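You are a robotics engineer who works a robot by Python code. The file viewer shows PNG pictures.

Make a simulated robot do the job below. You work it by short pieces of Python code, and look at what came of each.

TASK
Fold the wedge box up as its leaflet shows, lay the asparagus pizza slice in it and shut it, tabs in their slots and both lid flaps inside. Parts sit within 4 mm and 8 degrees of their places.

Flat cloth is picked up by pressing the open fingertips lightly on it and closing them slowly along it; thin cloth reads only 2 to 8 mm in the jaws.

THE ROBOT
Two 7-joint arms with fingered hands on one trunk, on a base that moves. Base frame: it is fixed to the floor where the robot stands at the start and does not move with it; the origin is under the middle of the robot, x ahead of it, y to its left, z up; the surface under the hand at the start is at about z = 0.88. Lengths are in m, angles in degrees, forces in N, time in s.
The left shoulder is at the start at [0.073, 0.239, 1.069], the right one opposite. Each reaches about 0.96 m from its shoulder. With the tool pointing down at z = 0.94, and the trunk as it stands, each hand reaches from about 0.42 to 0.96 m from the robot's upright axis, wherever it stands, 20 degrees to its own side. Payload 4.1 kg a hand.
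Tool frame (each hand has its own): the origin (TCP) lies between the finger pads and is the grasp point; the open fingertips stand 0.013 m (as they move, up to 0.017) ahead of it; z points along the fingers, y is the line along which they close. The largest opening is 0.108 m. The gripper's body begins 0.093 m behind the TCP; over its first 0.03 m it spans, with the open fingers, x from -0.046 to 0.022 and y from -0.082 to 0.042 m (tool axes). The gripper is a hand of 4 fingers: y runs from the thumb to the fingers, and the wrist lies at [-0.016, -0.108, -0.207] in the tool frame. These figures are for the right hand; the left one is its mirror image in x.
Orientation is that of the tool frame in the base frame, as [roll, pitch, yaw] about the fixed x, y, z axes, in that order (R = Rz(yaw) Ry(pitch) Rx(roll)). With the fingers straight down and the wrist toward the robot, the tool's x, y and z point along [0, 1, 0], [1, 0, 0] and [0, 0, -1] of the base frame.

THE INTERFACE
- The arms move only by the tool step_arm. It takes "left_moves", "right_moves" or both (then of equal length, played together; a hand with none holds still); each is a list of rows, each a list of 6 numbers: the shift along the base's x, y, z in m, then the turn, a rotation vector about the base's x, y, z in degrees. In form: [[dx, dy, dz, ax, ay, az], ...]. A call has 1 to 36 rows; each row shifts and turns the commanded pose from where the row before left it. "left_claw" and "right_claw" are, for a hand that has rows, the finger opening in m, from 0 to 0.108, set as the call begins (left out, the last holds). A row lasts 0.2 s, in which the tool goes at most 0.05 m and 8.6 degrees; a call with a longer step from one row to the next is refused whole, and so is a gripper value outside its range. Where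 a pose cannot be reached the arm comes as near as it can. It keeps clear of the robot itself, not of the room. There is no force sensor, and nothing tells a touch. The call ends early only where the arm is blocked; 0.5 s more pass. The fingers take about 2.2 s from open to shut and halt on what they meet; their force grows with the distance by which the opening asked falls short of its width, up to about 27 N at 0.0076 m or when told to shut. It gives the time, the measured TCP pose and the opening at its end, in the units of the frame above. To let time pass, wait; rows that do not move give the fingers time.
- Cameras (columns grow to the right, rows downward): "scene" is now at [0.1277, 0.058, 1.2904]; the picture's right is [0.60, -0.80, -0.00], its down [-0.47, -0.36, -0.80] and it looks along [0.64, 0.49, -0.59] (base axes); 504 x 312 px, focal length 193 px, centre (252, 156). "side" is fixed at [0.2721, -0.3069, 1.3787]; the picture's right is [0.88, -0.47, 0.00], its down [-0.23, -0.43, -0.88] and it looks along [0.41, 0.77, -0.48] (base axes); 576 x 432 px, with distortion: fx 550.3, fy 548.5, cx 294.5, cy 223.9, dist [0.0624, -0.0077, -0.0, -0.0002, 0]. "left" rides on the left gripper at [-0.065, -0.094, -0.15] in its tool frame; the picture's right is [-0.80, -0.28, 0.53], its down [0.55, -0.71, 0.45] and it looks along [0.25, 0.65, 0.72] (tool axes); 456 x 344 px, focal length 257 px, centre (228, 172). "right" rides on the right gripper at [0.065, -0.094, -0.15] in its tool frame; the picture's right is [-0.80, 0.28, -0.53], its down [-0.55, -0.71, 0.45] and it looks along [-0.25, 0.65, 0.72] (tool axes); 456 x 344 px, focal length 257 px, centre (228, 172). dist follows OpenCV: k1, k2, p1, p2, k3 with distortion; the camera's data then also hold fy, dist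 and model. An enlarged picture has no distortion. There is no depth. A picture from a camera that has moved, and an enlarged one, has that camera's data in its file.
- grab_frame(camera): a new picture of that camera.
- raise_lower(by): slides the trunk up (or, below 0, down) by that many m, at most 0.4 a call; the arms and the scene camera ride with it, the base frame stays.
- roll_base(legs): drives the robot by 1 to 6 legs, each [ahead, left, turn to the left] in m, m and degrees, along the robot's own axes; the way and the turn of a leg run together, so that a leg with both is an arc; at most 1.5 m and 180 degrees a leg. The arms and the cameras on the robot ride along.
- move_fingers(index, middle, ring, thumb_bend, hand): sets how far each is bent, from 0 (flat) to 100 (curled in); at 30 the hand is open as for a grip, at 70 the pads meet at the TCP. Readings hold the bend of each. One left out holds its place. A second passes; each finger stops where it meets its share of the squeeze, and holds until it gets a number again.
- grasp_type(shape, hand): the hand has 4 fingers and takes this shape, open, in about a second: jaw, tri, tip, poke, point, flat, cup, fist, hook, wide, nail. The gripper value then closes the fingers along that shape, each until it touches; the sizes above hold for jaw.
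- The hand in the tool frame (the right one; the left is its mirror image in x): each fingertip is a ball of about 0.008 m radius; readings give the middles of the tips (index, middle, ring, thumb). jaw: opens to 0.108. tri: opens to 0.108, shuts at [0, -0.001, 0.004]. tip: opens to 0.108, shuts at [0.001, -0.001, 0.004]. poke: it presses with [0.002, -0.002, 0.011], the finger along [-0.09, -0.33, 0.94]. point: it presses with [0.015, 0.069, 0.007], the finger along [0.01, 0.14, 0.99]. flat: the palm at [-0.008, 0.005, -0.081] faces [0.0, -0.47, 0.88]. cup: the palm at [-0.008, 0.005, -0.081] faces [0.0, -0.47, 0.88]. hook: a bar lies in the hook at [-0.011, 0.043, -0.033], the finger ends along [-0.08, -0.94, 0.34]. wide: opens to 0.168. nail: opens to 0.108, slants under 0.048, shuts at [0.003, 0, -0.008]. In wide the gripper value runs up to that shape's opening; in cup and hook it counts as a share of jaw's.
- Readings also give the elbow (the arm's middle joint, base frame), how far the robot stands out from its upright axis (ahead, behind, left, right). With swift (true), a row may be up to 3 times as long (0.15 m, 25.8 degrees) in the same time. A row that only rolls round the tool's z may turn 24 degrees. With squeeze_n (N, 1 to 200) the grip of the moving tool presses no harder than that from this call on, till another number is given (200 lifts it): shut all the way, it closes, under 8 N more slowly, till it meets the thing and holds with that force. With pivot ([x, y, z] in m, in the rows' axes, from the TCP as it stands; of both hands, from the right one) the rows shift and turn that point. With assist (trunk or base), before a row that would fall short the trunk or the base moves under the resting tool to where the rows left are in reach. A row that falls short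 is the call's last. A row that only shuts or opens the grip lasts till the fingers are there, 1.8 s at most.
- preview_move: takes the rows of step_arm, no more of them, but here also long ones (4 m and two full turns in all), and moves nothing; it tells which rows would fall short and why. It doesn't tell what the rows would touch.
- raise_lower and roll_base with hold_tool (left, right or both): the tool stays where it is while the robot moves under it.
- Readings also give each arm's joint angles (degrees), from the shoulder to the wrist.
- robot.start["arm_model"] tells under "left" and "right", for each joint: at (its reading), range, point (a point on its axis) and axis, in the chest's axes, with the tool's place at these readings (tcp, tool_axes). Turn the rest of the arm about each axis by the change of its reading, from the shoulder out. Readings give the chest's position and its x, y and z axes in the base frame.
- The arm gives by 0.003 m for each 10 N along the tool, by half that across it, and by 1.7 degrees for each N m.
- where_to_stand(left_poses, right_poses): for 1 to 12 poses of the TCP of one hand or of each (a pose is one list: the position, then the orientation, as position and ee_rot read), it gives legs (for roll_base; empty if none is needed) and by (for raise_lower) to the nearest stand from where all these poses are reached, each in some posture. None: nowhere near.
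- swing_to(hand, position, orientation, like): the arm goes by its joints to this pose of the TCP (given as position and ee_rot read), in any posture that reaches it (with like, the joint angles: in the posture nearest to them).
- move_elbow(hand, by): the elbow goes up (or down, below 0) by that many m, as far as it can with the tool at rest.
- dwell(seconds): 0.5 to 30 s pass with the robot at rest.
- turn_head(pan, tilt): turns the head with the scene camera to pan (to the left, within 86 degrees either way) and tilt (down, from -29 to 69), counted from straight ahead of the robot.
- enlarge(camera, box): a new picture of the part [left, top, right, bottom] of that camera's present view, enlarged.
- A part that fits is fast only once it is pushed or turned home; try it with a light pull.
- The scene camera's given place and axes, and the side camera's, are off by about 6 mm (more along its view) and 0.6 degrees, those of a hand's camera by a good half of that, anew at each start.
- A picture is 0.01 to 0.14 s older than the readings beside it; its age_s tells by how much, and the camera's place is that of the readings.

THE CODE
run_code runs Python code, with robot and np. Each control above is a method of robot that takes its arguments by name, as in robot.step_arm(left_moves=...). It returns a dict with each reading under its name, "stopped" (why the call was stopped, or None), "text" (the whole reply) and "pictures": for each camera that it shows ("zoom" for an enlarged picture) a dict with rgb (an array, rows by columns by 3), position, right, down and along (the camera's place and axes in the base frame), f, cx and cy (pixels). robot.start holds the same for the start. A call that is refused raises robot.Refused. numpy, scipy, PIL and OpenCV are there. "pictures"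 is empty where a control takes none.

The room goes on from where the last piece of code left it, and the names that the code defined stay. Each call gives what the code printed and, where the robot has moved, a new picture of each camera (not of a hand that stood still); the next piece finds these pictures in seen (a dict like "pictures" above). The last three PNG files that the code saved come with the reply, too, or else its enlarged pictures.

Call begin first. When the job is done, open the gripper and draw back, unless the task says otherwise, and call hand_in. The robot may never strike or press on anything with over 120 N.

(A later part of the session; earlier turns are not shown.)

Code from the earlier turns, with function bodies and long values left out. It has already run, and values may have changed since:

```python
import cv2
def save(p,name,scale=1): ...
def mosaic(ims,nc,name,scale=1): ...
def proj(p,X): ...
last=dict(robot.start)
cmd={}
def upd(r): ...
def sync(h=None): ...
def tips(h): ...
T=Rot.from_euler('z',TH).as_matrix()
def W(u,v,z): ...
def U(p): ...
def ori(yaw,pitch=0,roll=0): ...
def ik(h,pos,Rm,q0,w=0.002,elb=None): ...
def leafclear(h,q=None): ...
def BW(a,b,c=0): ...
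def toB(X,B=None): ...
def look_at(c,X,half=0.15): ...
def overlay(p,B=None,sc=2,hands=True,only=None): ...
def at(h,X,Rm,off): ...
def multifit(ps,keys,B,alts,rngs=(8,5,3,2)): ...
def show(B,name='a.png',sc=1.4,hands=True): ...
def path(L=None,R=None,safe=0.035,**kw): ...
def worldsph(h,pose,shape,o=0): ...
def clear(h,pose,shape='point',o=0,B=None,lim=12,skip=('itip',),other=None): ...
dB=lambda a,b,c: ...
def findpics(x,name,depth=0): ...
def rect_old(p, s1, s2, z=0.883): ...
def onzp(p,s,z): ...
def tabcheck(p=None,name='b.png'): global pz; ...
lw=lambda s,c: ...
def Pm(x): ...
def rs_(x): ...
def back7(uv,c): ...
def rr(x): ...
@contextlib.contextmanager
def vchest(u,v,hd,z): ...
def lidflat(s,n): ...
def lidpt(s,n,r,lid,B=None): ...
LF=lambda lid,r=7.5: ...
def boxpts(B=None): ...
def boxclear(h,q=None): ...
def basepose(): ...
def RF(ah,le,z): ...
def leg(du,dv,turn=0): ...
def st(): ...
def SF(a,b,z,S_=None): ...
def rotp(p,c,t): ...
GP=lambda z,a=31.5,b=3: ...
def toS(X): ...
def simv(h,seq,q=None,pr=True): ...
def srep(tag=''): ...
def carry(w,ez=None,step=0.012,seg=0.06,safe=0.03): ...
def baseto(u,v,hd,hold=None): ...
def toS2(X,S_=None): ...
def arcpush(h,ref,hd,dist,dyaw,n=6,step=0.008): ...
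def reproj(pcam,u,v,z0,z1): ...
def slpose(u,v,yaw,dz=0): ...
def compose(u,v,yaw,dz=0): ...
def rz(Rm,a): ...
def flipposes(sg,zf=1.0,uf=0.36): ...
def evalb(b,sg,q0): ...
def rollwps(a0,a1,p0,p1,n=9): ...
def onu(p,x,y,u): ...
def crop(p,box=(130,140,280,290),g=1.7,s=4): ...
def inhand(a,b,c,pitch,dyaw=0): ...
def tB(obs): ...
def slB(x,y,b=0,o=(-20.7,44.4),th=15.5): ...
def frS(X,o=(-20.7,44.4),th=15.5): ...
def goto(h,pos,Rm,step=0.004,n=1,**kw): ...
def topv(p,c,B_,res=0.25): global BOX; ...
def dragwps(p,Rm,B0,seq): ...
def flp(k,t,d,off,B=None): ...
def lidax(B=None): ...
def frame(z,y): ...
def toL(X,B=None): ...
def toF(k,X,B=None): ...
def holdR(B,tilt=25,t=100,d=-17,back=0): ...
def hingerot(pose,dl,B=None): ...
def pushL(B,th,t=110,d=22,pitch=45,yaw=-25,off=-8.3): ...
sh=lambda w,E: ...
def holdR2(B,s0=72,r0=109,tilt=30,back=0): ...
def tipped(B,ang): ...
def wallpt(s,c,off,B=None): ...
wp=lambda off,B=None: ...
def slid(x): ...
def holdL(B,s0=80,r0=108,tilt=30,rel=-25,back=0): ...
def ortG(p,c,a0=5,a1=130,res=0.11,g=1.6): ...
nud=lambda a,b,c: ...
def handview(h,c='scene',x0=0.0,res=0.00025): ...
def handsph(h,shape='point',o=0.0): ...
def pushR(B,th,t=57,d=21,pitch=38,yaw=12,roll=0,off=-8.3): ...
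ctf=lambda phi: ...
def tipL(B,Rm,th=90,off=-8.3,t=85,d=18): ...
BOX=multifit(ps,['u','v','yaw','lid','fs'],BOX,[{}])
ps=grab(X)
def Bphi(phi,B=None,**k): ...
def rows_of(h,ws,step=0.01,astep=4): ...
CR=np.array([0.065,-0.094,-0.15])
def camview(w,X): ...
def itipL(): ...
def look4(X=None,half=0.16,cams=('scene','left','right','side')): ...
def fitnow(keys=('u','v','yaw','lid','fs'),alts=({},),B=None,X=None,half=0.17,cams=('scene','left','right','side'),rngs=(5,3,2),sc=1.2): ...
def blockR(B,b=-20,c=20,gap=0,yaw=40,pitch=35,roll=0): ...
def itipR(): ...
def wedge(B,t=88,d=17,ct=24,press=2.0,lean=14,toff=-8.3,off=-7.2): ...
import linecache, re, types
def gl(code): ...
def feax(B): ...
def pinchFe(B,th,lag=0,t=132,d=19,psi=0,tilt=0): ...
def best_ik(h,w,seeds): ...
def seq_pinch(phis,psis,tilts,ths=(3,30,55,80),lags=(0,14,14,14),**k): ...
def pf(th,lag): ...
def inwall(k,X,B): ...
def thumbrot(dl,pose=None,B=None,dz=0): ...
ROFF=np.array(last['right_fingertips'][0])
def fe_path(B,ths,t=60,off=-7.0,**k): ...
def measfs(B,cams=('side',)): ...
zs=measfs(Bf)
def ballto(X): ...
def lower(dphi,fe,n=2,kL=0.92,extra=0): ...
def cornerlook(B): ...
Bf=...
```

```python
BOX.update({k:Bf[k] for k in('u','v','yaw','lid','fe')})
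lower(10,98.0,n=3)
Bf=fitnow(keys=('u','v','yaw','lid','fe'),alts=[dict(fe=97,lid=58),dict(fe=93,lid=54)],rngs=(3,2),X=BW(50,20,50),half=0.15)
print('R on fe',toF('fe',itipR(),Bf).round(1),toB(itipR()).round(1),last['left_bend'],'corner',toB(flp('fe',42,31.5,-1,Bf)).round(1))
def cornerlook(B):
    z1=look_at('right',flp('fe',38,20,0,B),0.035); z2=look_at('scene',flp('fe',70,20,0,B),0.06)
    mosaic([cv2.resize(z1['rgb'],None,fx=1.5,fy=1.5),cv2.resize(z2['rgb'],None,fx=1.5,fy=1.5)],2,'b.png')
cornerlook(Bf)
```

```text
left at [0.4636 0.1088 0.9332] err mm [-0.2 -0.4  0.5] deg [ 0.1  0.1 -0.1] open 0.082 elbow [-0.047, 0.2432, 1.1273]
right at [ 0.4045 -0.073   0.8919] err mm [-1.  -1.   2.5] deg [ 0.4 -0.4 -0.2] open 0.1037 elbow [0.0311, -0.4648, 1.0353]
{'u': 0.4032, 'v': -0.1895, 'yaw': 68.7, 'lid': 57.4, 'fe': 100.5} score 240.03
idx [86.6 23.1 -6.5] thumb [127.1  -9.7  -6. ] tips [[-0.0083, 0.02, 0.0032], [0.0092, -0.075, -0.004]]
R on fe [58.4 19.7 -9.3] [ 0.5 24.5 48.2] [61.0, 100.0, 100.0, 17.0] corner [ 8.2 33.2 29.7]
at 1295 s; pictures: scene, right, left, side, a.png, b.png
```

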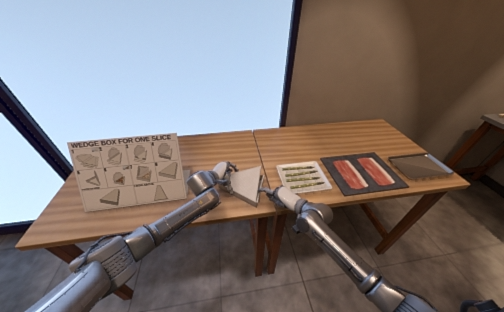

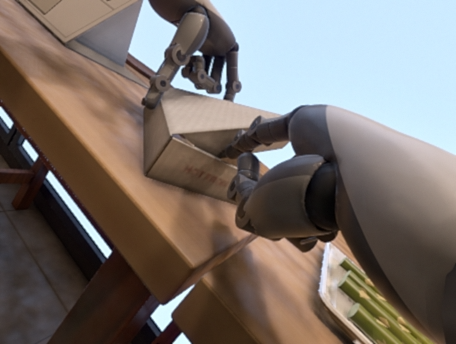

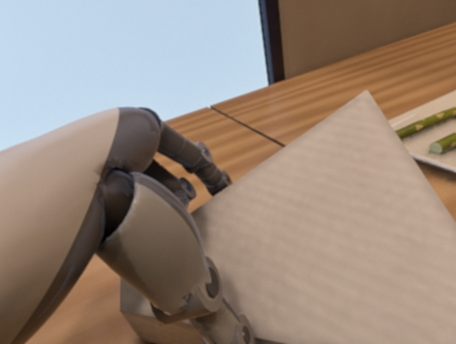

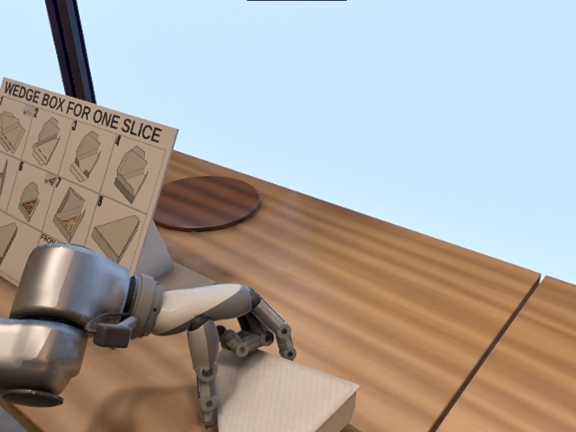

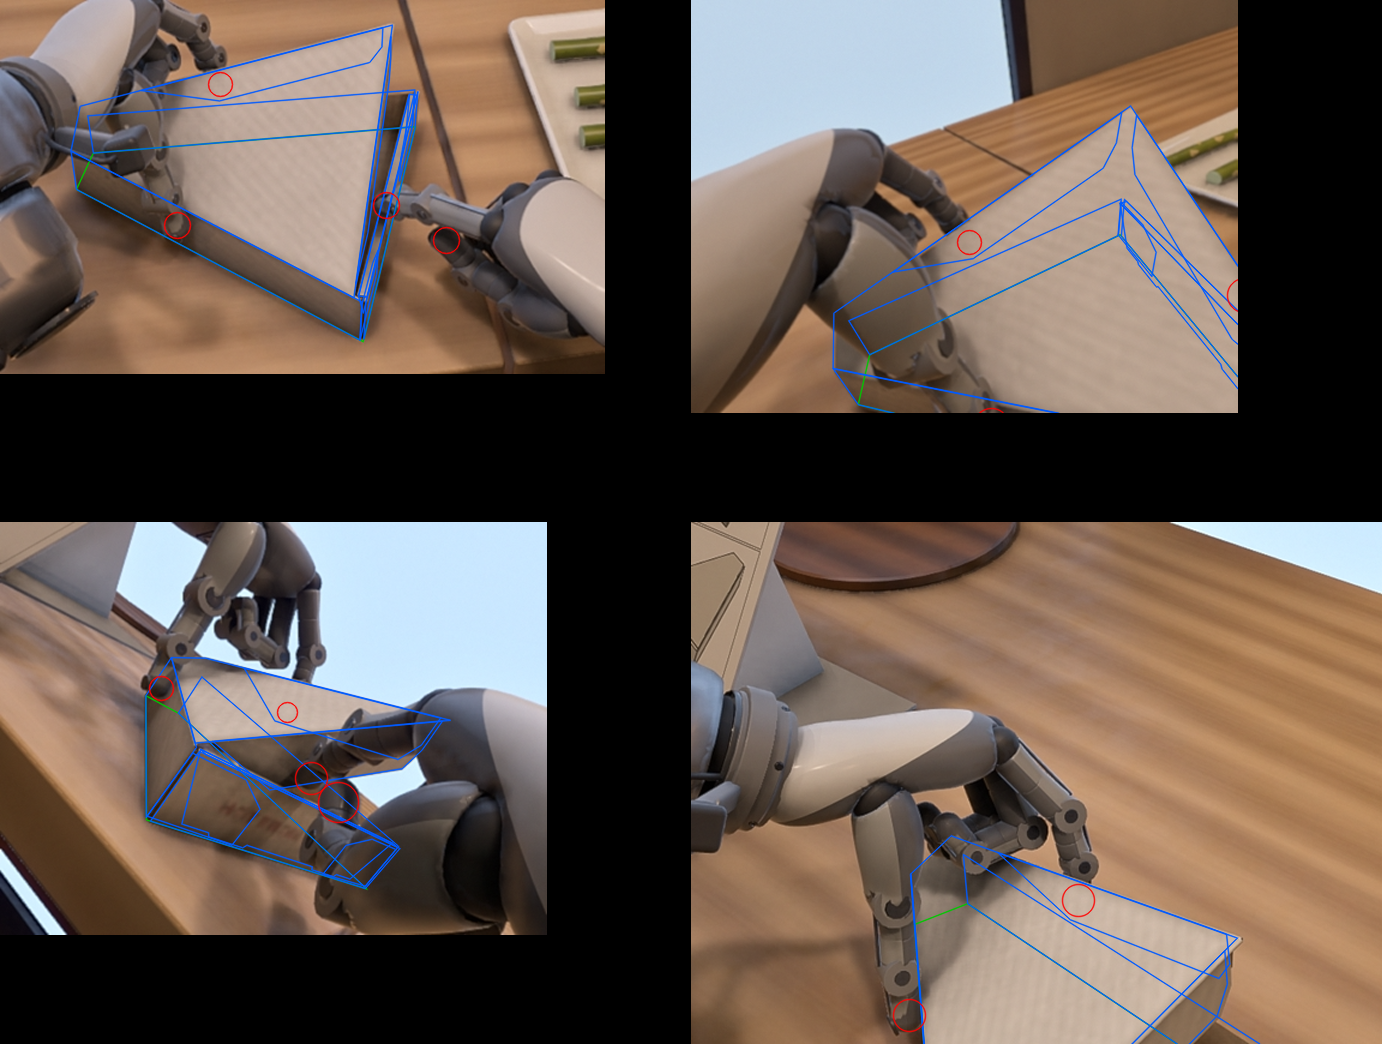

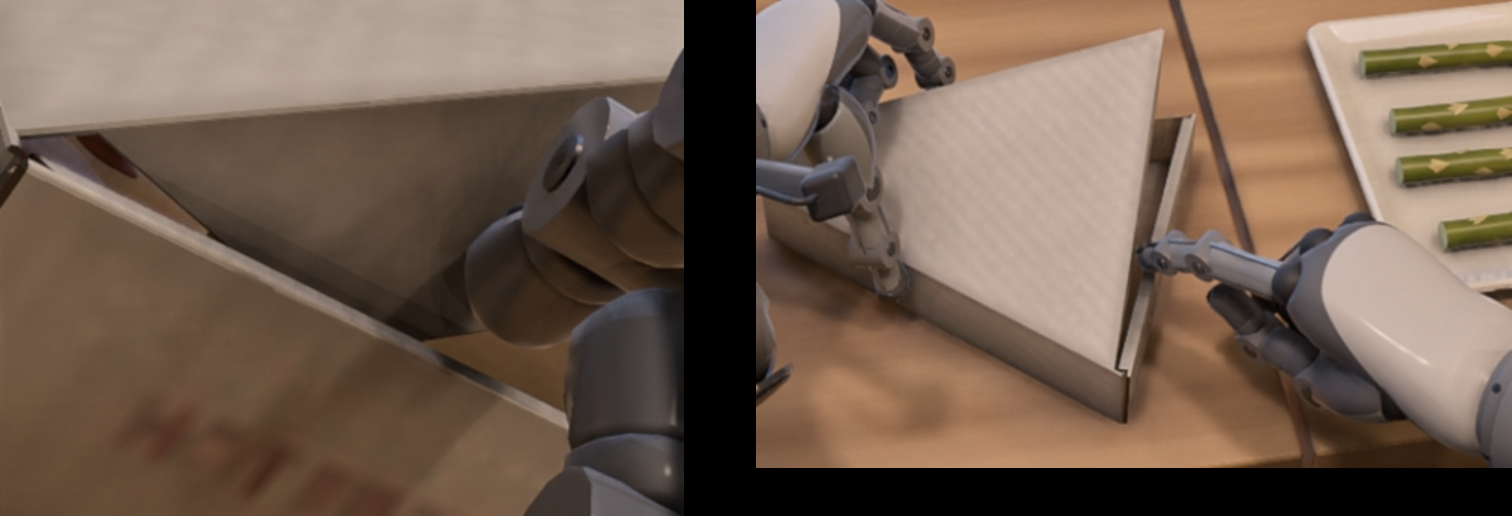

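```python
BOX.update({k:Bf[k] for k in('u','v','yaw','lid')}); BOX['fe']=92
def lidpress(B,s=58,r=105,off=-8.5,yaw=50,pitch=25): return at('right',lidpt(s,36.4+r,off,B['lid'],B),ori(yaw,pitch),ROFF)
LPOSE=('left',cmd['left'],'wj',0)
for yaw,pitch in((35,25),(50,25),(65,25),(65,15),(80,20)):
    print(yaw,pitch,[ (clear('right',lidpress(Bphi(p),yaw=yaw,pitch=pitch),'point',0,Bphi(p),lim=15,skip=('itip','index'),other=LPOSE),camview(lidpress(Bphi(p),yaw=yaw,pitch=pitch),flp('fs',82,31,0,Bphi(p))).tolist()) for p in(32,20,0)])
    w=lidpress(Bphi(22),yaw=yaw,pitch=pitch); cpos=w[0]+w[1]@CR; print('   cam in box',toB(cpos).round(0),'outside right wall by',round(-inwall('wr',cpos,BOX)))
    simv('right',[(None,lidpress(Bphi(20),yaw=yaw,pitch=pitch),None)])
```

```text
35 25 [({}, [189.0, 137.0, 323.0]), ({}, [183.0, 131.0, 319.0]), ({}, [177.0, 119.0, 312.0])]
   cam in box [-121.  135.  150.] outside right wall by -247
[-0.3  -0.05  3.1   1.38] [ 0.39 -0.22  0.93] [ 14.  26. -19.  97.  39. -39. -10.] err 0.0 leaf 0.371 box 0.085 elb [-0.08 -0.43  1.05] 
50 25 [({}, [206.0, 147.0, 330.0]), ({}, [201.0, 141.0, 328.0]), ({}, [195.0, 128.0, 323.0])]
   cam in box [-157.   92.  150.] outside right wall by -218
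[-0.3  -0.05  3.1   1.38] [ 0.41 -0.23  0.93] [ 23.  38. -27.  89.  74. -37. -34.] err 0.0 leaf 0.379 box 0.086 elb [-0.03 -0.48  1.11] 
65 25 [({}, [222.0, 159.0, 333.0]), ({}, [217.0, 152.0, 333.0]), ({}, [213.0, 138.0, 331.0])]
   cam in box [-181.   41.  150.] outside right wall by -178
[-0.3  -0.05  3.1   1.38] [ 0.42 -0.24  0.93] [ 32.  37. -24.  73.  97. -53. -63.] err 0.0 leaf 0.382 box 0.083 elb [ 0.02 -0.47  1.13] 
65 15 [({}, [230.0, 147.0, 334.0]), ({}, [225.0, 140.0, 333.0]), ({}, [221.0, 126.0, 330.0])]
   cam in box [-166.   40.  185.] outside right wall by -172
[-0.3  -0.05  3.1   1.38] [ 0.42 -0.24  0.94] [ 35.  39. -30.  78.  87. -54. -49.] err 0.0 leaf 0.371 box 0.085 elb [ 0.04 -0.47  1.15] 
80 20 [({}, [240.0, 166.0, 333.0]), ({}, [236.0, 158.0, 334.0]), ({}, [233.0, 145.0, 334.0])]
   cam in box [-184.  -13.  168.] outside right wall by -128
[-0.3  -0.05  3.1   1.38] [ 0.44 -0.24  0.94] [ 45.  33. -25.  52. 101. -71. -79.] err 0.0 leaf 0.374 box 0.081 elb [ 0.09 -0.42  1.18]
at 1295 s; pictures: none, as the robot has not moved
```

```python
LK=dict(yaw=42,pitch=25)
c0=cmd['right']; w1=(c0[0]+dB(-14,0,2),c0[1]); w3=lidpress(BOX,off=-20,**LK); 
w2=at('right',BW(-22,-5,toB(w3[0]+w3[1]@ROFF)[2]+5),ori(40,28),ROFF)
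for w in(w1,w2,w3): print(toB(w[0]+w[1]@ROFF).round(0),clear('right',w,'point',0,BOX,lim=15,skip=(),other=LPOSE))
path(R=[w1,w2,w3],step=0.02,astep=6)
Bf=fitnow(keys=('u','v','yaw','lid','fe'),alts=[dict(fe=93),dict(fe=93,lid=61)],rngs=(3,2),X=BW(50,10,50),half=0.15)
print(last['left_bend'],'R over lid',toL(itipR(),Bf).round(1)); zs=measfs(Bf)
```

```text
[-13.  23.  48.] {'fe': ('itip', 10), 'end': ('itip', 8), 'sp': ('itip', 8), 'inn': ('itip', 12)}
[-22.  -5. 113.] {}
[ 30.  -8. 108.] {'lid': ('itip', 12)}
right at [ 0.4386 -0.0481  0.962 ] err mm [-0.8  1.1 -0.2] deg [ 0.  -0.2 -0.3] open 0.1037 elbow [0.1198, -0.4539, 1.0753]
{'u': 0.4036, 'v': -0.1904, 'yaw': 68.4, 'lid': 55.8, 'fe': 84.7} score 165.08
idx [85.4 26.1 -5.9] thumb [127.1 -10.7  -4.9] tips [[-0.008, 0.0198, 0.0044], [0.0092, -0.0738, -0.0023]]
[62.0, 100.0, 100.0, 19.0] R over lid [ 59.5 103.6 -17.4]
at 1297 s; pictures: scene, right, side, a.png, b.png
```

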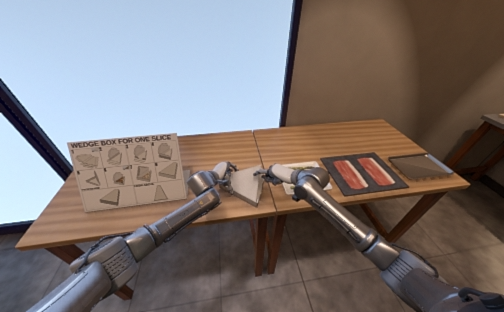

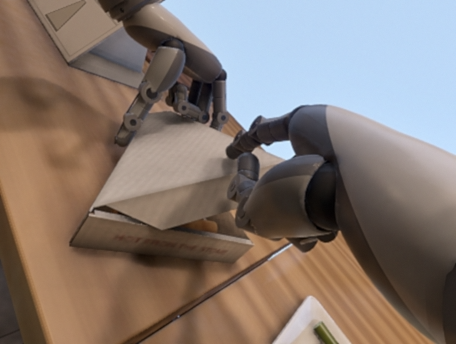

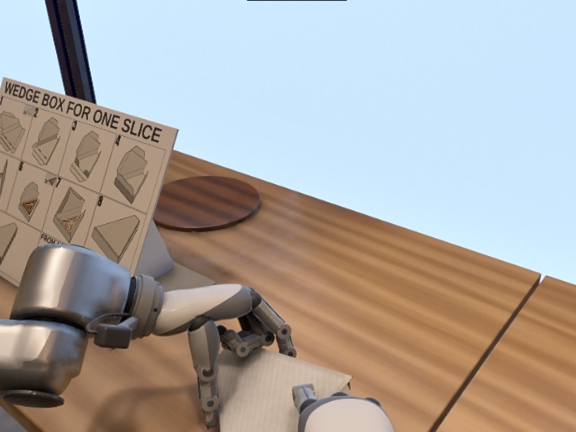

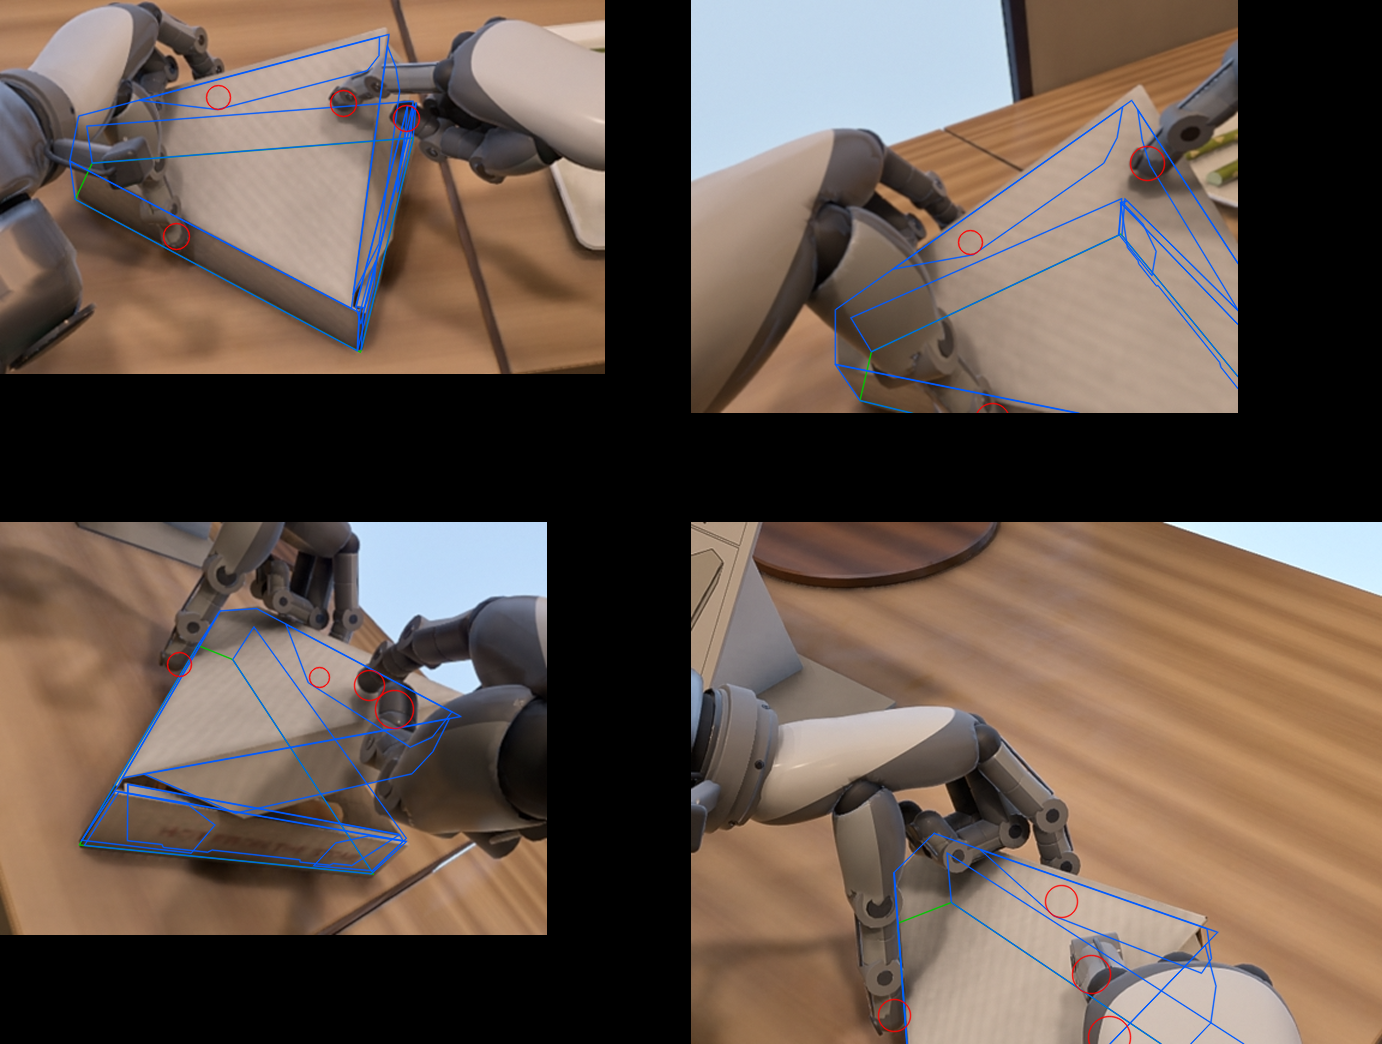

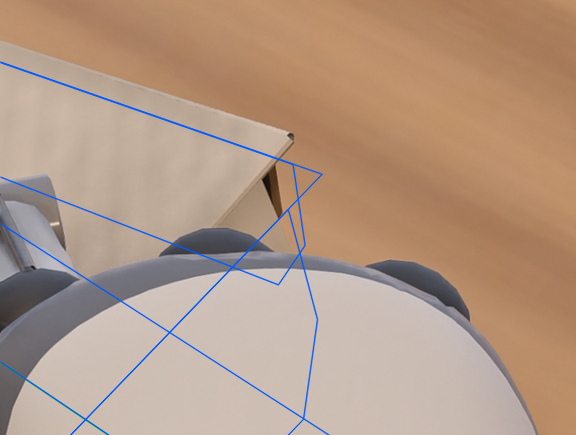

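```python
Bf=multifit(ps,['u','v','yaw','lid','fe'],BOX,[dict(fe=74,lid=51),dict(fe=78,lid=50),dict(fe=70,lid=52)],rngs=(4,3,2))
for f in(96,100,104,108): print(f,toF('fs',itipL(),dict(Bf,fs=f)).round(1))
print('R over lid',toL(itipR(),Bf).round(1),'corner',toB(flp('fe',42,31.5,0,Bf)).round(1),last['time_s'])
show(Bf,sc=1.2)
```

```text
{'u': 0.4033, 'v': -0.1913, 'yaw': 68.4, 'lid': 50.4, 'fe': 67.7} score 222.21
96 [82.8 33.9 -0.1]
100 [82.8 33.8 -2.4]
104 [82.8 33.6 -4.8]
108 [82.8 33.2 -7.1]
R over lid [ 60.3 104.5  -7.8] corner [-9.5 33.5 40.7] 1297.5
at 1297 s; pictures: a.png
```

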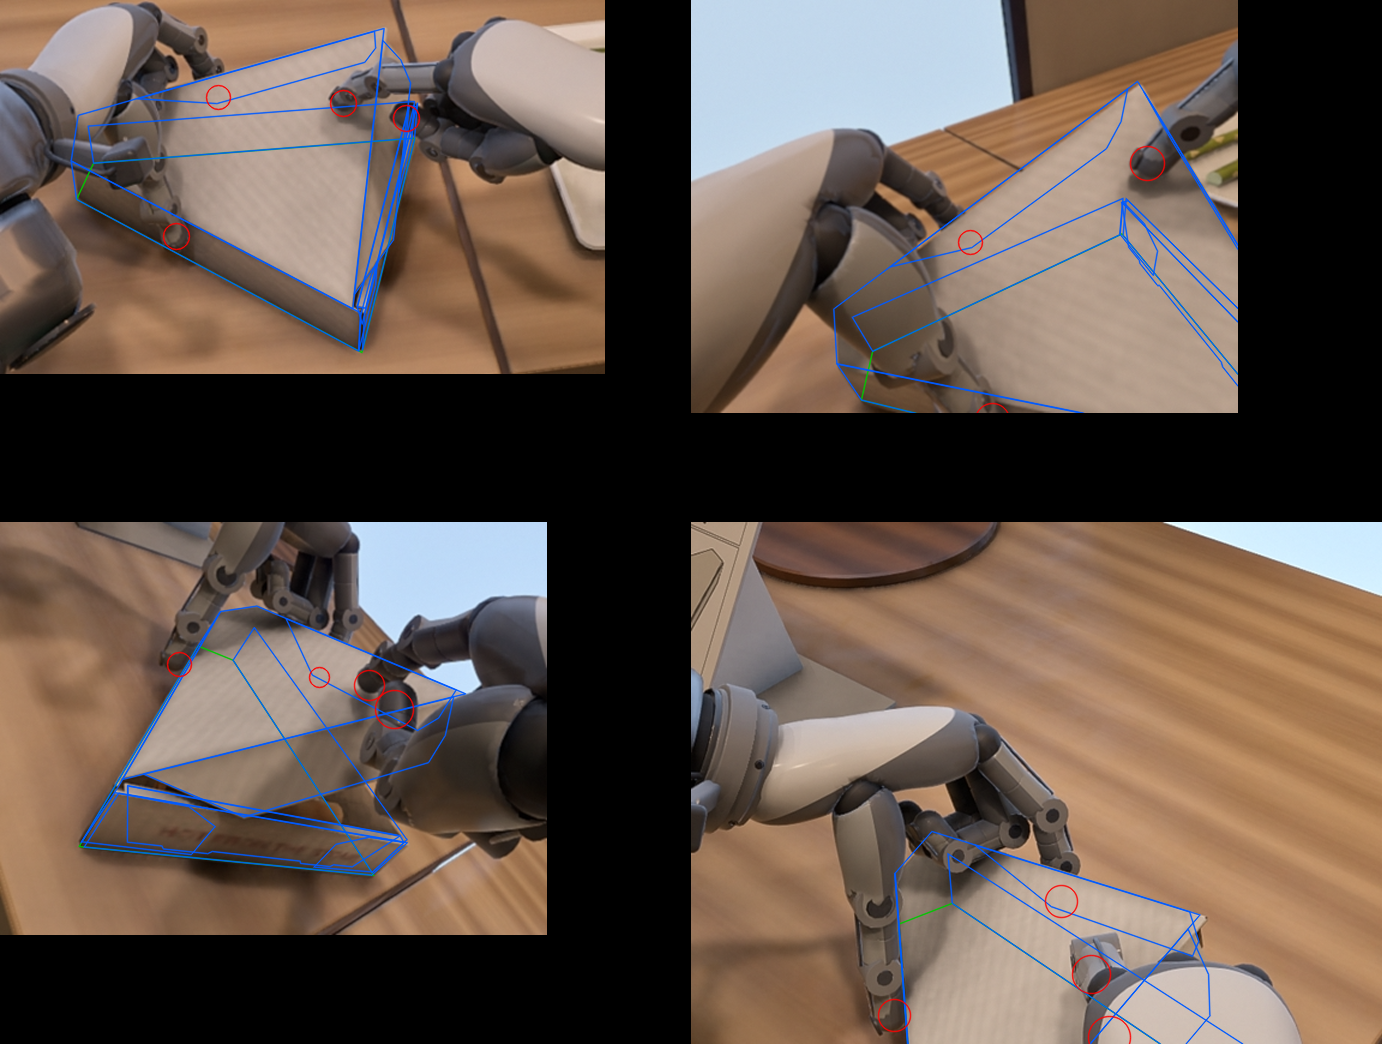

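```python
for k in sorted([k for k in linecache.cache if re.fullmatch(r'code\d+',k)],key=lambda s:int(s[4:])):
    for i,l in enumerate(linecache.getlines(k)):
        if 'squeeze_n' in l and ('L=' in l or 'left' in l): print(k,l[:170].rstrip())
BOX.update({k:Bf[k] for k in('u','v','yaw','lid','fe')}); nh=lidax(dict(BOX,lid=0,wl=90))[2]
r=upd(robot.move_fingers(hand='left',index=36)); r=upd(robot.dwell(seconds=0.6)); print(last['left_bend'])
w=thumbrot(-22); w1=(thumbrot(-10)[0]-nh*0.004+[0,0,0.004],thumbrot(-10)[1]); w2=(w[0]-nh*0.03+[0,0,0.055],w[1])
path(L=[w1,w2],step=0.01,astep=4)
s_,r_,n_=lidax(BOX)
path(R=[lidpress(Bphi(48),**LK),lidpress(Bphi(60),off=-15,**LK),(W(0.35,-0.27,1.07),ori(38,22))],step=0.012,astep=6)
Bf=fitnow(keys=('u','v','yaw','lid','fe','fs'),alts=[dict(lid=34,fe=70,fs=81),dict(lid=38,fe=72,fs=82)],rngs=(4,3,2),X=BW(60,0,70))
```

```text
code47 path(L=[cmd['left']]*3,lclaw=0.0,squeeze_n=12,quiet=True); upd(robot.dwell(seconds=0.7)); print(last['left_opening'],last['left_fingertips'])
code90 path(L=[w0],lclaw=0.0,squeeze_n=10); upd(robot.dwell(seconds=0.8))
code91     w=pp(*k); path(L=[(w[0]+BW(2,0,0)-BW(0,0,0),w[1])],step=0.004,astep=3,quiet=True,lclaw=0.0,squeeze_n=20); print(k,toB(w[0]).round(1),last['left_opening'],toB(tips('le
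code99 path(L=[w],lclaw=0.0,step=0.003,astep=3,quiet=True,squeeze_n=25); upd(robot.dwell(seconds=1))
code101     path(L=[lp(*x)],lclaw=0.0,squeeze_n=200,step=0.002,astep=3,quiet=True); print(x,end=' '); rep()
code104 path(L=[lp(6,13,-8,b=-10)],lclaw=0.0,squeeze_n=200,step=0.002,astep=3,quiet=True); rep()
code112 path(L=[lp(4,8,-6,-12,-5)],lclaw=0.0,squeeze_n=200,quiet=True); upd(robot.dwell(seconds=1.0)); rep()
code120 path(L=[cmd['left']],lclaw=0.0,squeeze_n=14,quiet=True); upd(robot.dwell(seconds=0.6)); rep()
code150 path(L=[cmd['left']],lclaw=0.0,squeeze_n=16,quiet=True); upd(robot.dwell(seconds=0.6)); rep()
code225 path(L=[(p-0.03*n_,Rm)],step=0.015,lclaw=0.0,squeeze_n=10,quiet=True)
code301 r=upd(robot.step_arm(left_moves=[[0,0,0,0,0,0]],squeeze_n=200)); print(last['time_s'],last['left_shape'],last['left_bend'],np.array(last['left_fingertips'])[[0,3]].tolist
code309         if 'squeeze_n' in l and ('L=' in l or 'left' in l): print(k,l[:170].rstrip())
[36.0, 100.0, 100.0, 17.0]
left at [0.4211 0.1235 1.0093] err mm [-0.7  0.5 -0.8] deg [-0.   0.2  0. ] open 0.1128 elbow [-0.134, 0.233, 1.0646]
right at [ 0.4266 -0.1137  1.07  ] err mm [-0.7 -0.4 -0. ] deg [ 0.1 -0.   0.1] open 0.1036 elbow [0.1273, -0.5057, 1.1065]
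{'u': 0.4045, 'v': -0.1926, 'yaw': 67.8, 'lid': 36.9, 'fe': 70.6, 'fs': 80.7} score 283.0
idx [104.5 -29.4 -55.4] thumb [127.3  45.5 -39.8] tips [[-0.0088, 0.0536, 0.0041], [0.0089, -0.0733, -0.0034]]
at 1305 s; pictures: scene, right, left, side, a.png
```

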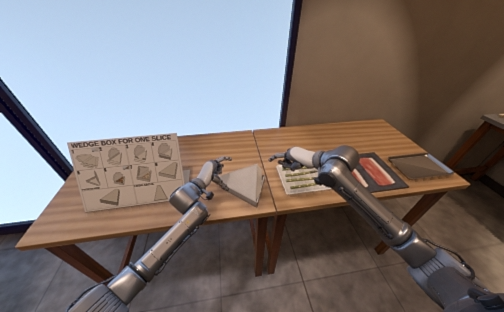

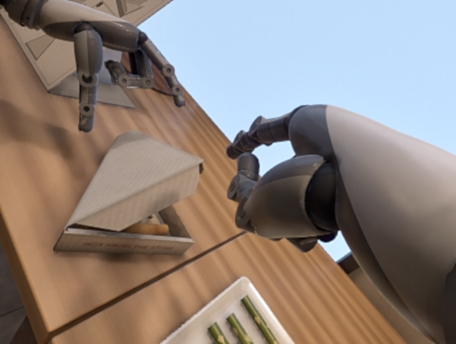

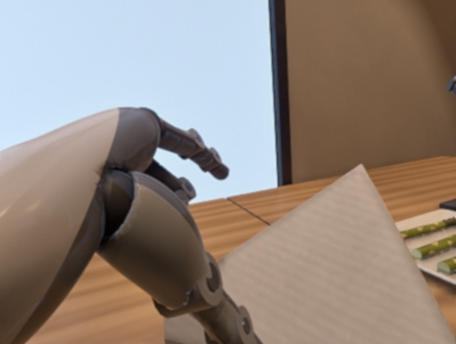

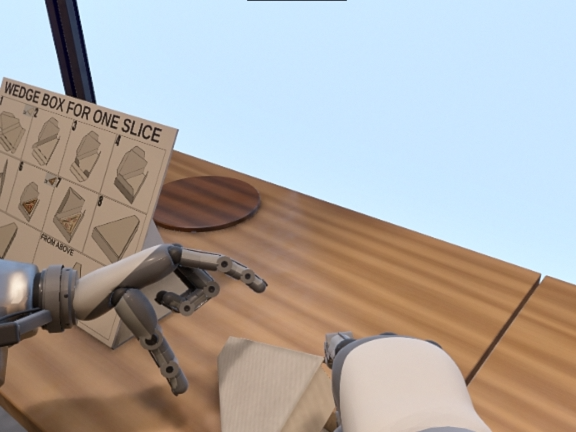

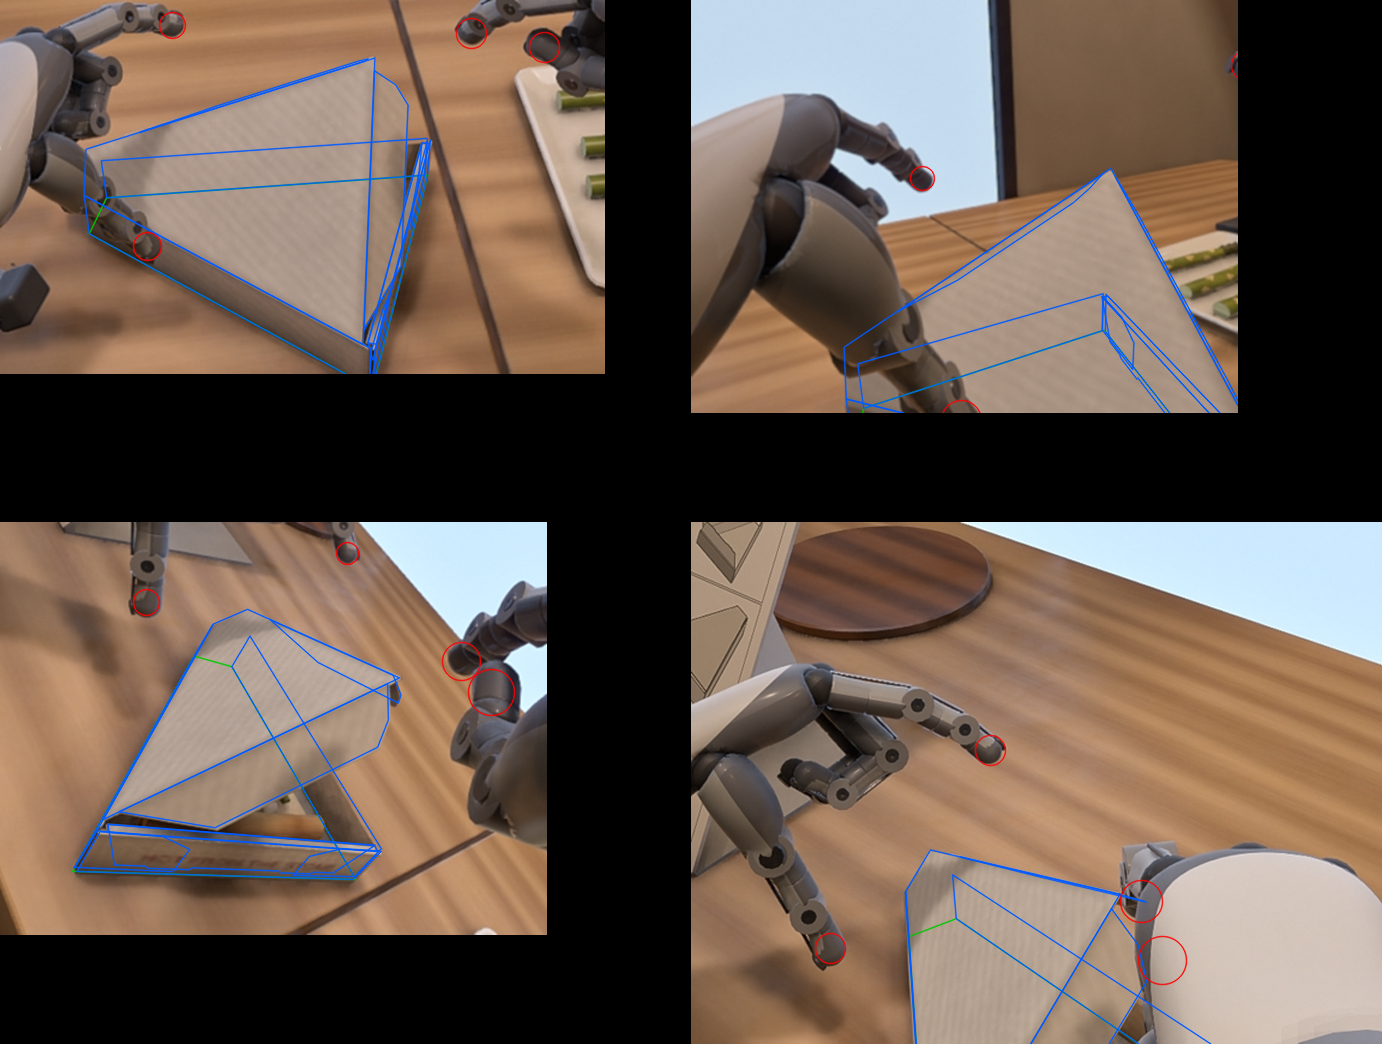

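```python
BOX.update({k:Bf[k] for k in('u','v','yaw','lid','fe','fs')})
def fsax(B):
    o=flp('fs',100,10,0,B); return [(flp('fs',100+a,10+b,c,B)-o)*1000 for a,b,c in((1,0,0),(0,1,0),(0,0,1))]
def pinchFs(B,th,lag=0,t=165,d=20,psi=45,tilt=0):
    """thumb inside, index outside; z along the crease toward the tip, psi toward the free edge, tilt to the outer side"""
    P=flp('fs',t,d,0,dict(B,fs=th)); et,ed,ei=fsax(dict(B,fs=th+lag))
    z=-et*np.cos(np.radians(psi))-ed*np.sin(np.radians(psi)); y=-ei
    z,y=z*np.cos(np.radians(tilt))-y*np.sin(np.radians(tilt)),y*np.cos(np.radians(tilt))+z*np.sin(np.radians(tilt))
    Rm=np.c_[np.cross(y,z),y,z]; return (P-Rm@[0.001,0,0.004],Rm)
for t,psi,tilt in((165,45,15),(165,35,20),(175,40,15),(150,35,20),(175,25,20)):
    print(t,psi,tilt); seq=[]
    for th,lag,o in((81,-12,0.02),(60,-27,0),(45,-27,0),(32,-27,0)):
        w=pinchFs(BOX,th,lag,t=t,psi=psi,tilt=tilt); seq.append((None,w,None)); n_,X_,r_=worldsph('right',w,'tip',o); Xu=X_@T
        print('   ',th,clear('right',w,'tip',o,dict(BOX,fs=th),lim=5,skip=('itip','ttip')),'z',(T.T@w[1][:,2]).round(2),'lowest',(Xu[:,2]-r_).min().round(3))
    simv('right',[seq[0],seq[1],seq[3]])
```

```text
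165 45 15
    81 {} z [-0.53  0.79 -0.3 ] lowest 0.916
    60 {'fs': ('thumb', 4)} z [-0.48  0.56 -0.68] lowest 1.003
    45 {'fs': ('thumb', 4)} z [-0.38  0.45 -0.81] lowest 1.009
    32 {'fs': ('thumb', 4)} z [-0.26  0.37 -0.89] lowest 1.014
[-0.3  -0.05  3.1   1.38] [ 0.46 -0.15  1.01] [ 55.  17.  24.  21.  90. -96. -65.] err 8.35 leaf 0.334 box 0.114 elb [ 0.14 -0.33  1.21] 
[-0.3  -0.05  3.1   1.38] [ 0.47 -0.15  1.02] [  64.   19.   -0.   21.   90. -102.  -94.] err 9.09 leaf 0.308 box 0.091 elb [ 0.16 -0.31  1.26] 
[-0.3  -0.05  3.1   1.38] [ 0.47 -0.14  1.03] [  70.   18.  -20.   21.   90. -103. -115.] err 8.35 leaf 0.29 box 0.074 elb [ 0.17 -0.28  1.29] 
165 35 20
    81 {} z [-0.44  0.77 -0.46] lowest 0.965
    60 {'fs': ('thumb', 1)} z [-0.31  0.56 -0.77] lowest 1.004
    45 {'fs': ('thumb', 1)} z [-0.2   0.48 -0.86] lowest 1.01
    32 {'fs': ('thumb', 1)} z [-0.08  0.41 -0.91] lowest 1.015
[-0.3  -0.05  3.1   1.38] [ 0.46 -0.15  1.01] [ 57.  19.  17.  21.  90. -93. -68.] err 5.87 leaf 0.33 box 0.123 elb [ 0.14 -0.33  1.22] 
[-0.3  -0.05  3.1   1.38] [ 0.47 -0.15  1.02] [ 64.  20.  -3.  21.  90. -98. -96.] err 6.27 leaf 0.305 box 0.094 elb [ 0.16 -0.31  1.26] 
[-0.3  -0.05  3.1   1.38] [ 0.47 -0.15  1.03] [  69.   19.  -19.   21.   90.  -99. -117.] err 5.39 leaf 0.29 box 0.078 elb [ 0.17 -0.29  1.29] 
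175 40 15
    81 {} z [-0.47  0.81 -0.35] lowest 0.935
    60 {} z [-0.4   0.59 -0.7 ] lowest 1.008
    45 {} z [-0.31  0.5  -0.81] lowest 1.014
    32 {} z [-0.2   0.43 -0.88] lowest 1.019
[-0.3  -0.05  3.1   1.38] [ 0.46 -0.16  1.02] [ 55.  18.  23.  21.  90. -96. -66.] err 6.85 leaf 0.343 box 0.123 elb [ 0.14 -0.34  1.21] 
[-0.3  -0.05  3.1   1.38] [ 0.46 -0.16  1.02] [  63.   20.    1.   21.   90. -102.  -94.] err 7.63 leaf 0.318 box 0.102 elb [ 0.16 -0.32  1.26] 
[-0.3  -0.05  3.1   1.38] [ 0.47 -0.15  1.03] [  69.   19.  -17.   21.   90. -103. -116.] err 7.01 leaf 0.302 box 0.086 elb [ 0.17 -0.29  1.29] 
150 35 20
    81 {} z [-0.44  0.77 -0.46] lowest 0.958
    60 {'fs': ('thumb', 1)} z [-0.31  0.56 -0.77] lowest 0.997
    45 {'fs': ('thumb', 1)} z [-0.2   0.48 -0.86] lowest 1.002
    32 {'fs': ('thumb', 1)} z [-0.08  0.41 -0.91] lowest 1.007
[-0.3  -0.05  3.1   1.38] [ 0.47 -0.14  1.  ] [ 57.  18.  16.  21.  90. -91. -68.] err 6.18 leaf 0.317 box 0.112 elb [ 0.14 -0.32  1.22] 
[-0.3  -0.05  3.1   1.38] [ 0.47 -0.14  1.01] [ 64.  19.  -3.  21.  90. -96. -96.] err 6.58 leaf 0.292 box 0.083 elb [ 0.16 -0.31  1.26] 
[-0.3  -0.05  3.1   1.38] [ 0.47 -0.13  1.02] [  69.   18.  -19.   21.   90.  -97. -117.] err 5.71 leaf 0.277 box 0.066 elb [ 0.17 -0.28  1.29] 
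175 25 20
    81 {} z [-0.3   0.78 -0.55] lowest 0.996
    60 {} z [-0.15  0.61 -0.78] lowest 1.009
    45 {} z [-0.05  0.54 -0.84] lowest 1.014
    32 {} z [ 0.06  0.5  -0.87] lowest 1.019
[-0.3  -0.05  3.1   1.38] [ 0.46 -0.16  1.02] [ 57.  20.  15.  21.  90. -90. -70.] err 3.02 leaf 0.339 box 0.13 elb [ 0.14 -0.34  1.22] 
[-0.3  -0.05  3.1   1.38] [ 0.46 -0.16  1.02] [ 63.  20.   1.  21.  90. -96. -98.] err 3.45 leaf 0.318 box 0.109 elb [ 0.16 -0.32  1.26] 
[-0.3  -0.05  3.1   1.38] [ 0.46 -0.15  1.03] [  67.   20.  -12.   21.   90.  -98. -120.] err 2.91 leaf 0.306 box 0.094 elb [ 0.17 -0.3   1.28]
at 1305 s; pictures: none, as the robot has not moved
```

```python
seqR=[pinchFs(BOX,th,lag,t=174,psi=28,tilt=15) for th,lag in((81,-12),(60,-27),(45,-27),(30,-27))]
for (th,o),w in zip(((81,0.022),(60,0),(45,0),(30,0)),seqR): print(th,clear('right',w,'tip',o,dict(BOX,fs=th),lim=9,skip=('itip','ttip')))
LI=np.array([-0.009,0.0274,0.005]); LT=np.array([0.009,-0.0735,-0.003]); WK=dict(t=85.5,d=19.5,lean=13,off=-6.0,press=0.0,toff=-6.5)
seqL=[wedge(Bphi(p,fs=90),ct=26,**WK)[0] for p in(55,40,20)]
seqP=[pushR(Bphi(p),98,t=95,d=18,pitch=35,yaw=35) for p in(45,22)]
for u,v,hd,z in[(-0.22,-0.05,3,1.35),(-0.19,-0.05,3,1.35),(-0.21,-0.05,15,1.36),(-0.22,-0.10,3,1.36)]:
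    with vchest(u,v,hd,z):
        print(u,v,hd,z)
        for nm,h,sq_,q in(('R','right',seqR,[40,20,0,60,85,-90,-60.]),('L','left',seqL,last['left_joint angles']),('P','right',seqP,[0,30,-25,110,40,-25,-10.])):
            q=np.array(q,float); o=[]
            for w in sq_:
                q,e=ik(h,w[0],w[1],q); o.append(f'{q.round(0).astype(int).tolist()} e{e:.1f} l{leafclear(h,q):.2f}')
            print('  ',nm,o)
```

```text
81 {}
60 {'fs': ('thumb', 7)}
45 {'fs': ('thumb', 7)}
30 {'fs': ('thumb', 7)}
-0.22 -0.05 3 1.35
   R ['[40, 17, 13, 51, 102, -95, -53] e0.0 l0.34', '[51, 19, 5, 44, 97, -106, -83] e0.0 l0.32', '[51, 20, 2, 49, 94, -109, -91] e0.0 l0.31', '[50, 20, -2, 58, 91, -110, -98] e0.0 l0.31']
   L ['[20, 12, -40, 82, -6, -7, 58] e0.0 l0.09', '[26, 14, -46, 85, 0, -25, 60] e0.0 l0.11', '[34, 13, -49, 84, 9, -48, 59] e0.0 l0.13']
   P ['[-3, 30, -20, 116, 35, -29, -7] e0.0 l0.40', '[-2, 32, -22, 109, 39, -23, -11] e0.0 l0.40']
-0.19 -0.05 3 1.35
   R ['[34, 17, 12, 64, 104, -93, -48] e0.0 l0.34', '[43, 19, 5, 60, 99, -105, -75] e0.0 l0.32', '[44, 20, 2, 63, 97, -108, -84] e0.0 l0.31', '[44, 20, -2, 70, 93, -110, -92] e0.0 l0.31']
   L ['[16, 12, -40, 88, -8, -9, 58] e0.0 l0.09', '[22, 15, -46, 91, -2, -28, 60] e0.0 l0.11', '[30, 13, -49, 90, 6, -51, 59] e0.0 l0.13']
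   P ['[-7, 30, -19, 120, 33, -29, -8] e0.0 l0.40', '[-6, 31, -21, 113, 37, -23, -11] e0.0 l0.40']
-0.21 -0.05 15 1.36
   R ['[25, 24, 21, 68, 107, -93, -47] e0.0 l0.34', '[33, 28, 14, 66, 103, -105, -73] e0.0 l0.32', '[34, 29, 11, 70, 100, -108, -82] e0.0 l0.31', '[34, 30, 8, 76, 96, -110, -90] e0.0 l0.31']
   L ['[28, 3, -50, 71, -3, -2, 56] e0.0 l0.09', '[34, 5, -55, 74, 3, -20, 59] e0.0 l0.11', '[42, 3, -59, 73, 12, -42, 59] e0.0 l0.13']
   P ['[-18, 32, -9, 121, 34, -24, -7] e0.0 l0.40', '[-16, 34, -11, 114, 38, -18, -10] e0.0 l0.40']
-0.22 -0.1 3 1.36
   R ['[40, 13, 11, 52, 100, -91, -54] e0.0 l0.34', '[51, 16, 4, 44, 95, -102, -83] e0.0 l0.32', '[52, 16, 0, 49, 92, -105, -91] e0.0 l0.31', '[51, 16, -4, 57, 89, -106, -98] e0.0 l0.31']
   L ['[20, 18, -40, 83, -3, -3, 59] e0.0 l0.09', '[26, 21, -47, 87, 3, -21, 62] e0.0 l0.11', '[34, 21, -52, 87, 13, -44, 62] e0.0 l0.13']
   P ['[-2, 22, -22, 114, 28, -31, -8] e0.0 l0.40', '[-1, 24, -23, 108, 31, -25, -10] e0.0 l0.40']
at 1305 s; pictures: none, as the robot has not moved
```

```python
path(L=[(W(0.33,-0.02,1.07),cmd['left'][1])],R=[(W(0.27,-0.28,1.10),ori(38,22))],step=0.02)
r=upd(robot.step_arm(left_moves=[[0,0,0,0,0,0]],squeeze_n=10))
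baseto(-0.205,-0.085,basepose()[2])
r=upd(robot.raise_lower(by=-0.03)); sync(); print(last['chest position'],U(cmd['left'][0]).round(3),U(cmd['right'][0]).round(3))
MID={}
for m in(92,86,80):
    r=upd(robot.move_fingers(hand='left',index=56,middle=m,ring=100,thumb_bend=12)); r=upd(robot.dwell(seconds=0.6)); MID[m]=np.array(last['left_fingertips'][1]); print(m,last['left_bend'],last['left_fingertips'])
z=look_at('side',tips('left')[1],0.08); save(cv2.resize(z['rgb'],None,fx=1.5,fy=1.5),'b.png')
```

```text
left at [0.3129 0.1097 1.069 ] err mm [ 0.9  0.3 -1. ] deg [-0.   0.2  0. ] open 0.1128 elbow [-0.2238, 0.2708, 1.0509]
right at [ 0.3568 -0.1528  1.1003] err mm [-0.6  0.7  0.3] deg [ 0.  -0.   0.1] open 0.1036 elbow [0.0841, -0.5595, 1.11]
None [-0.205 -0.09   2.9  ] tool moved [103.   1.   0.] 0.1036 left leaf 0.155 arms 0.291
q [  6.  46. -10. 133.  46. -59.   7.] elbow [-0.04  -0.588  1.108] leaf 0.496 box 0.25
[-0.1535, -0.16, 1.3521] [ 0.425 -0.058  1.041] [ 0.365 -0.317  1.071]
92 [56.0, 93.0, 100.0, 20.0] [[-0.0087, 0.0262, 0.0043], [0.0104, -0.0126, -0.049], [0.027, -0.0104, -0.0682], [0.009, -0.0744, -0.0022]]
86 [56.0, 87.0, 100.0, 15.0] [[-0.0087, 0.0262, 0.0043], [0.0104, -0.0143, -0.0356], [0.027, -0.0104, -0.0682], [0.0092, -0.0763, -0.004]]
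80 [56.0, 81.0, 100.0, 14.0] [[-0.0087, 0.0262, 0.0043], [0.0111, -0.0113, -0.0198], [0.027, -0.0104, -0.0682], [0.0092, -0.0763, -0.004]]
at 1317 s; pictures: scene, right, left, side, b.png
```

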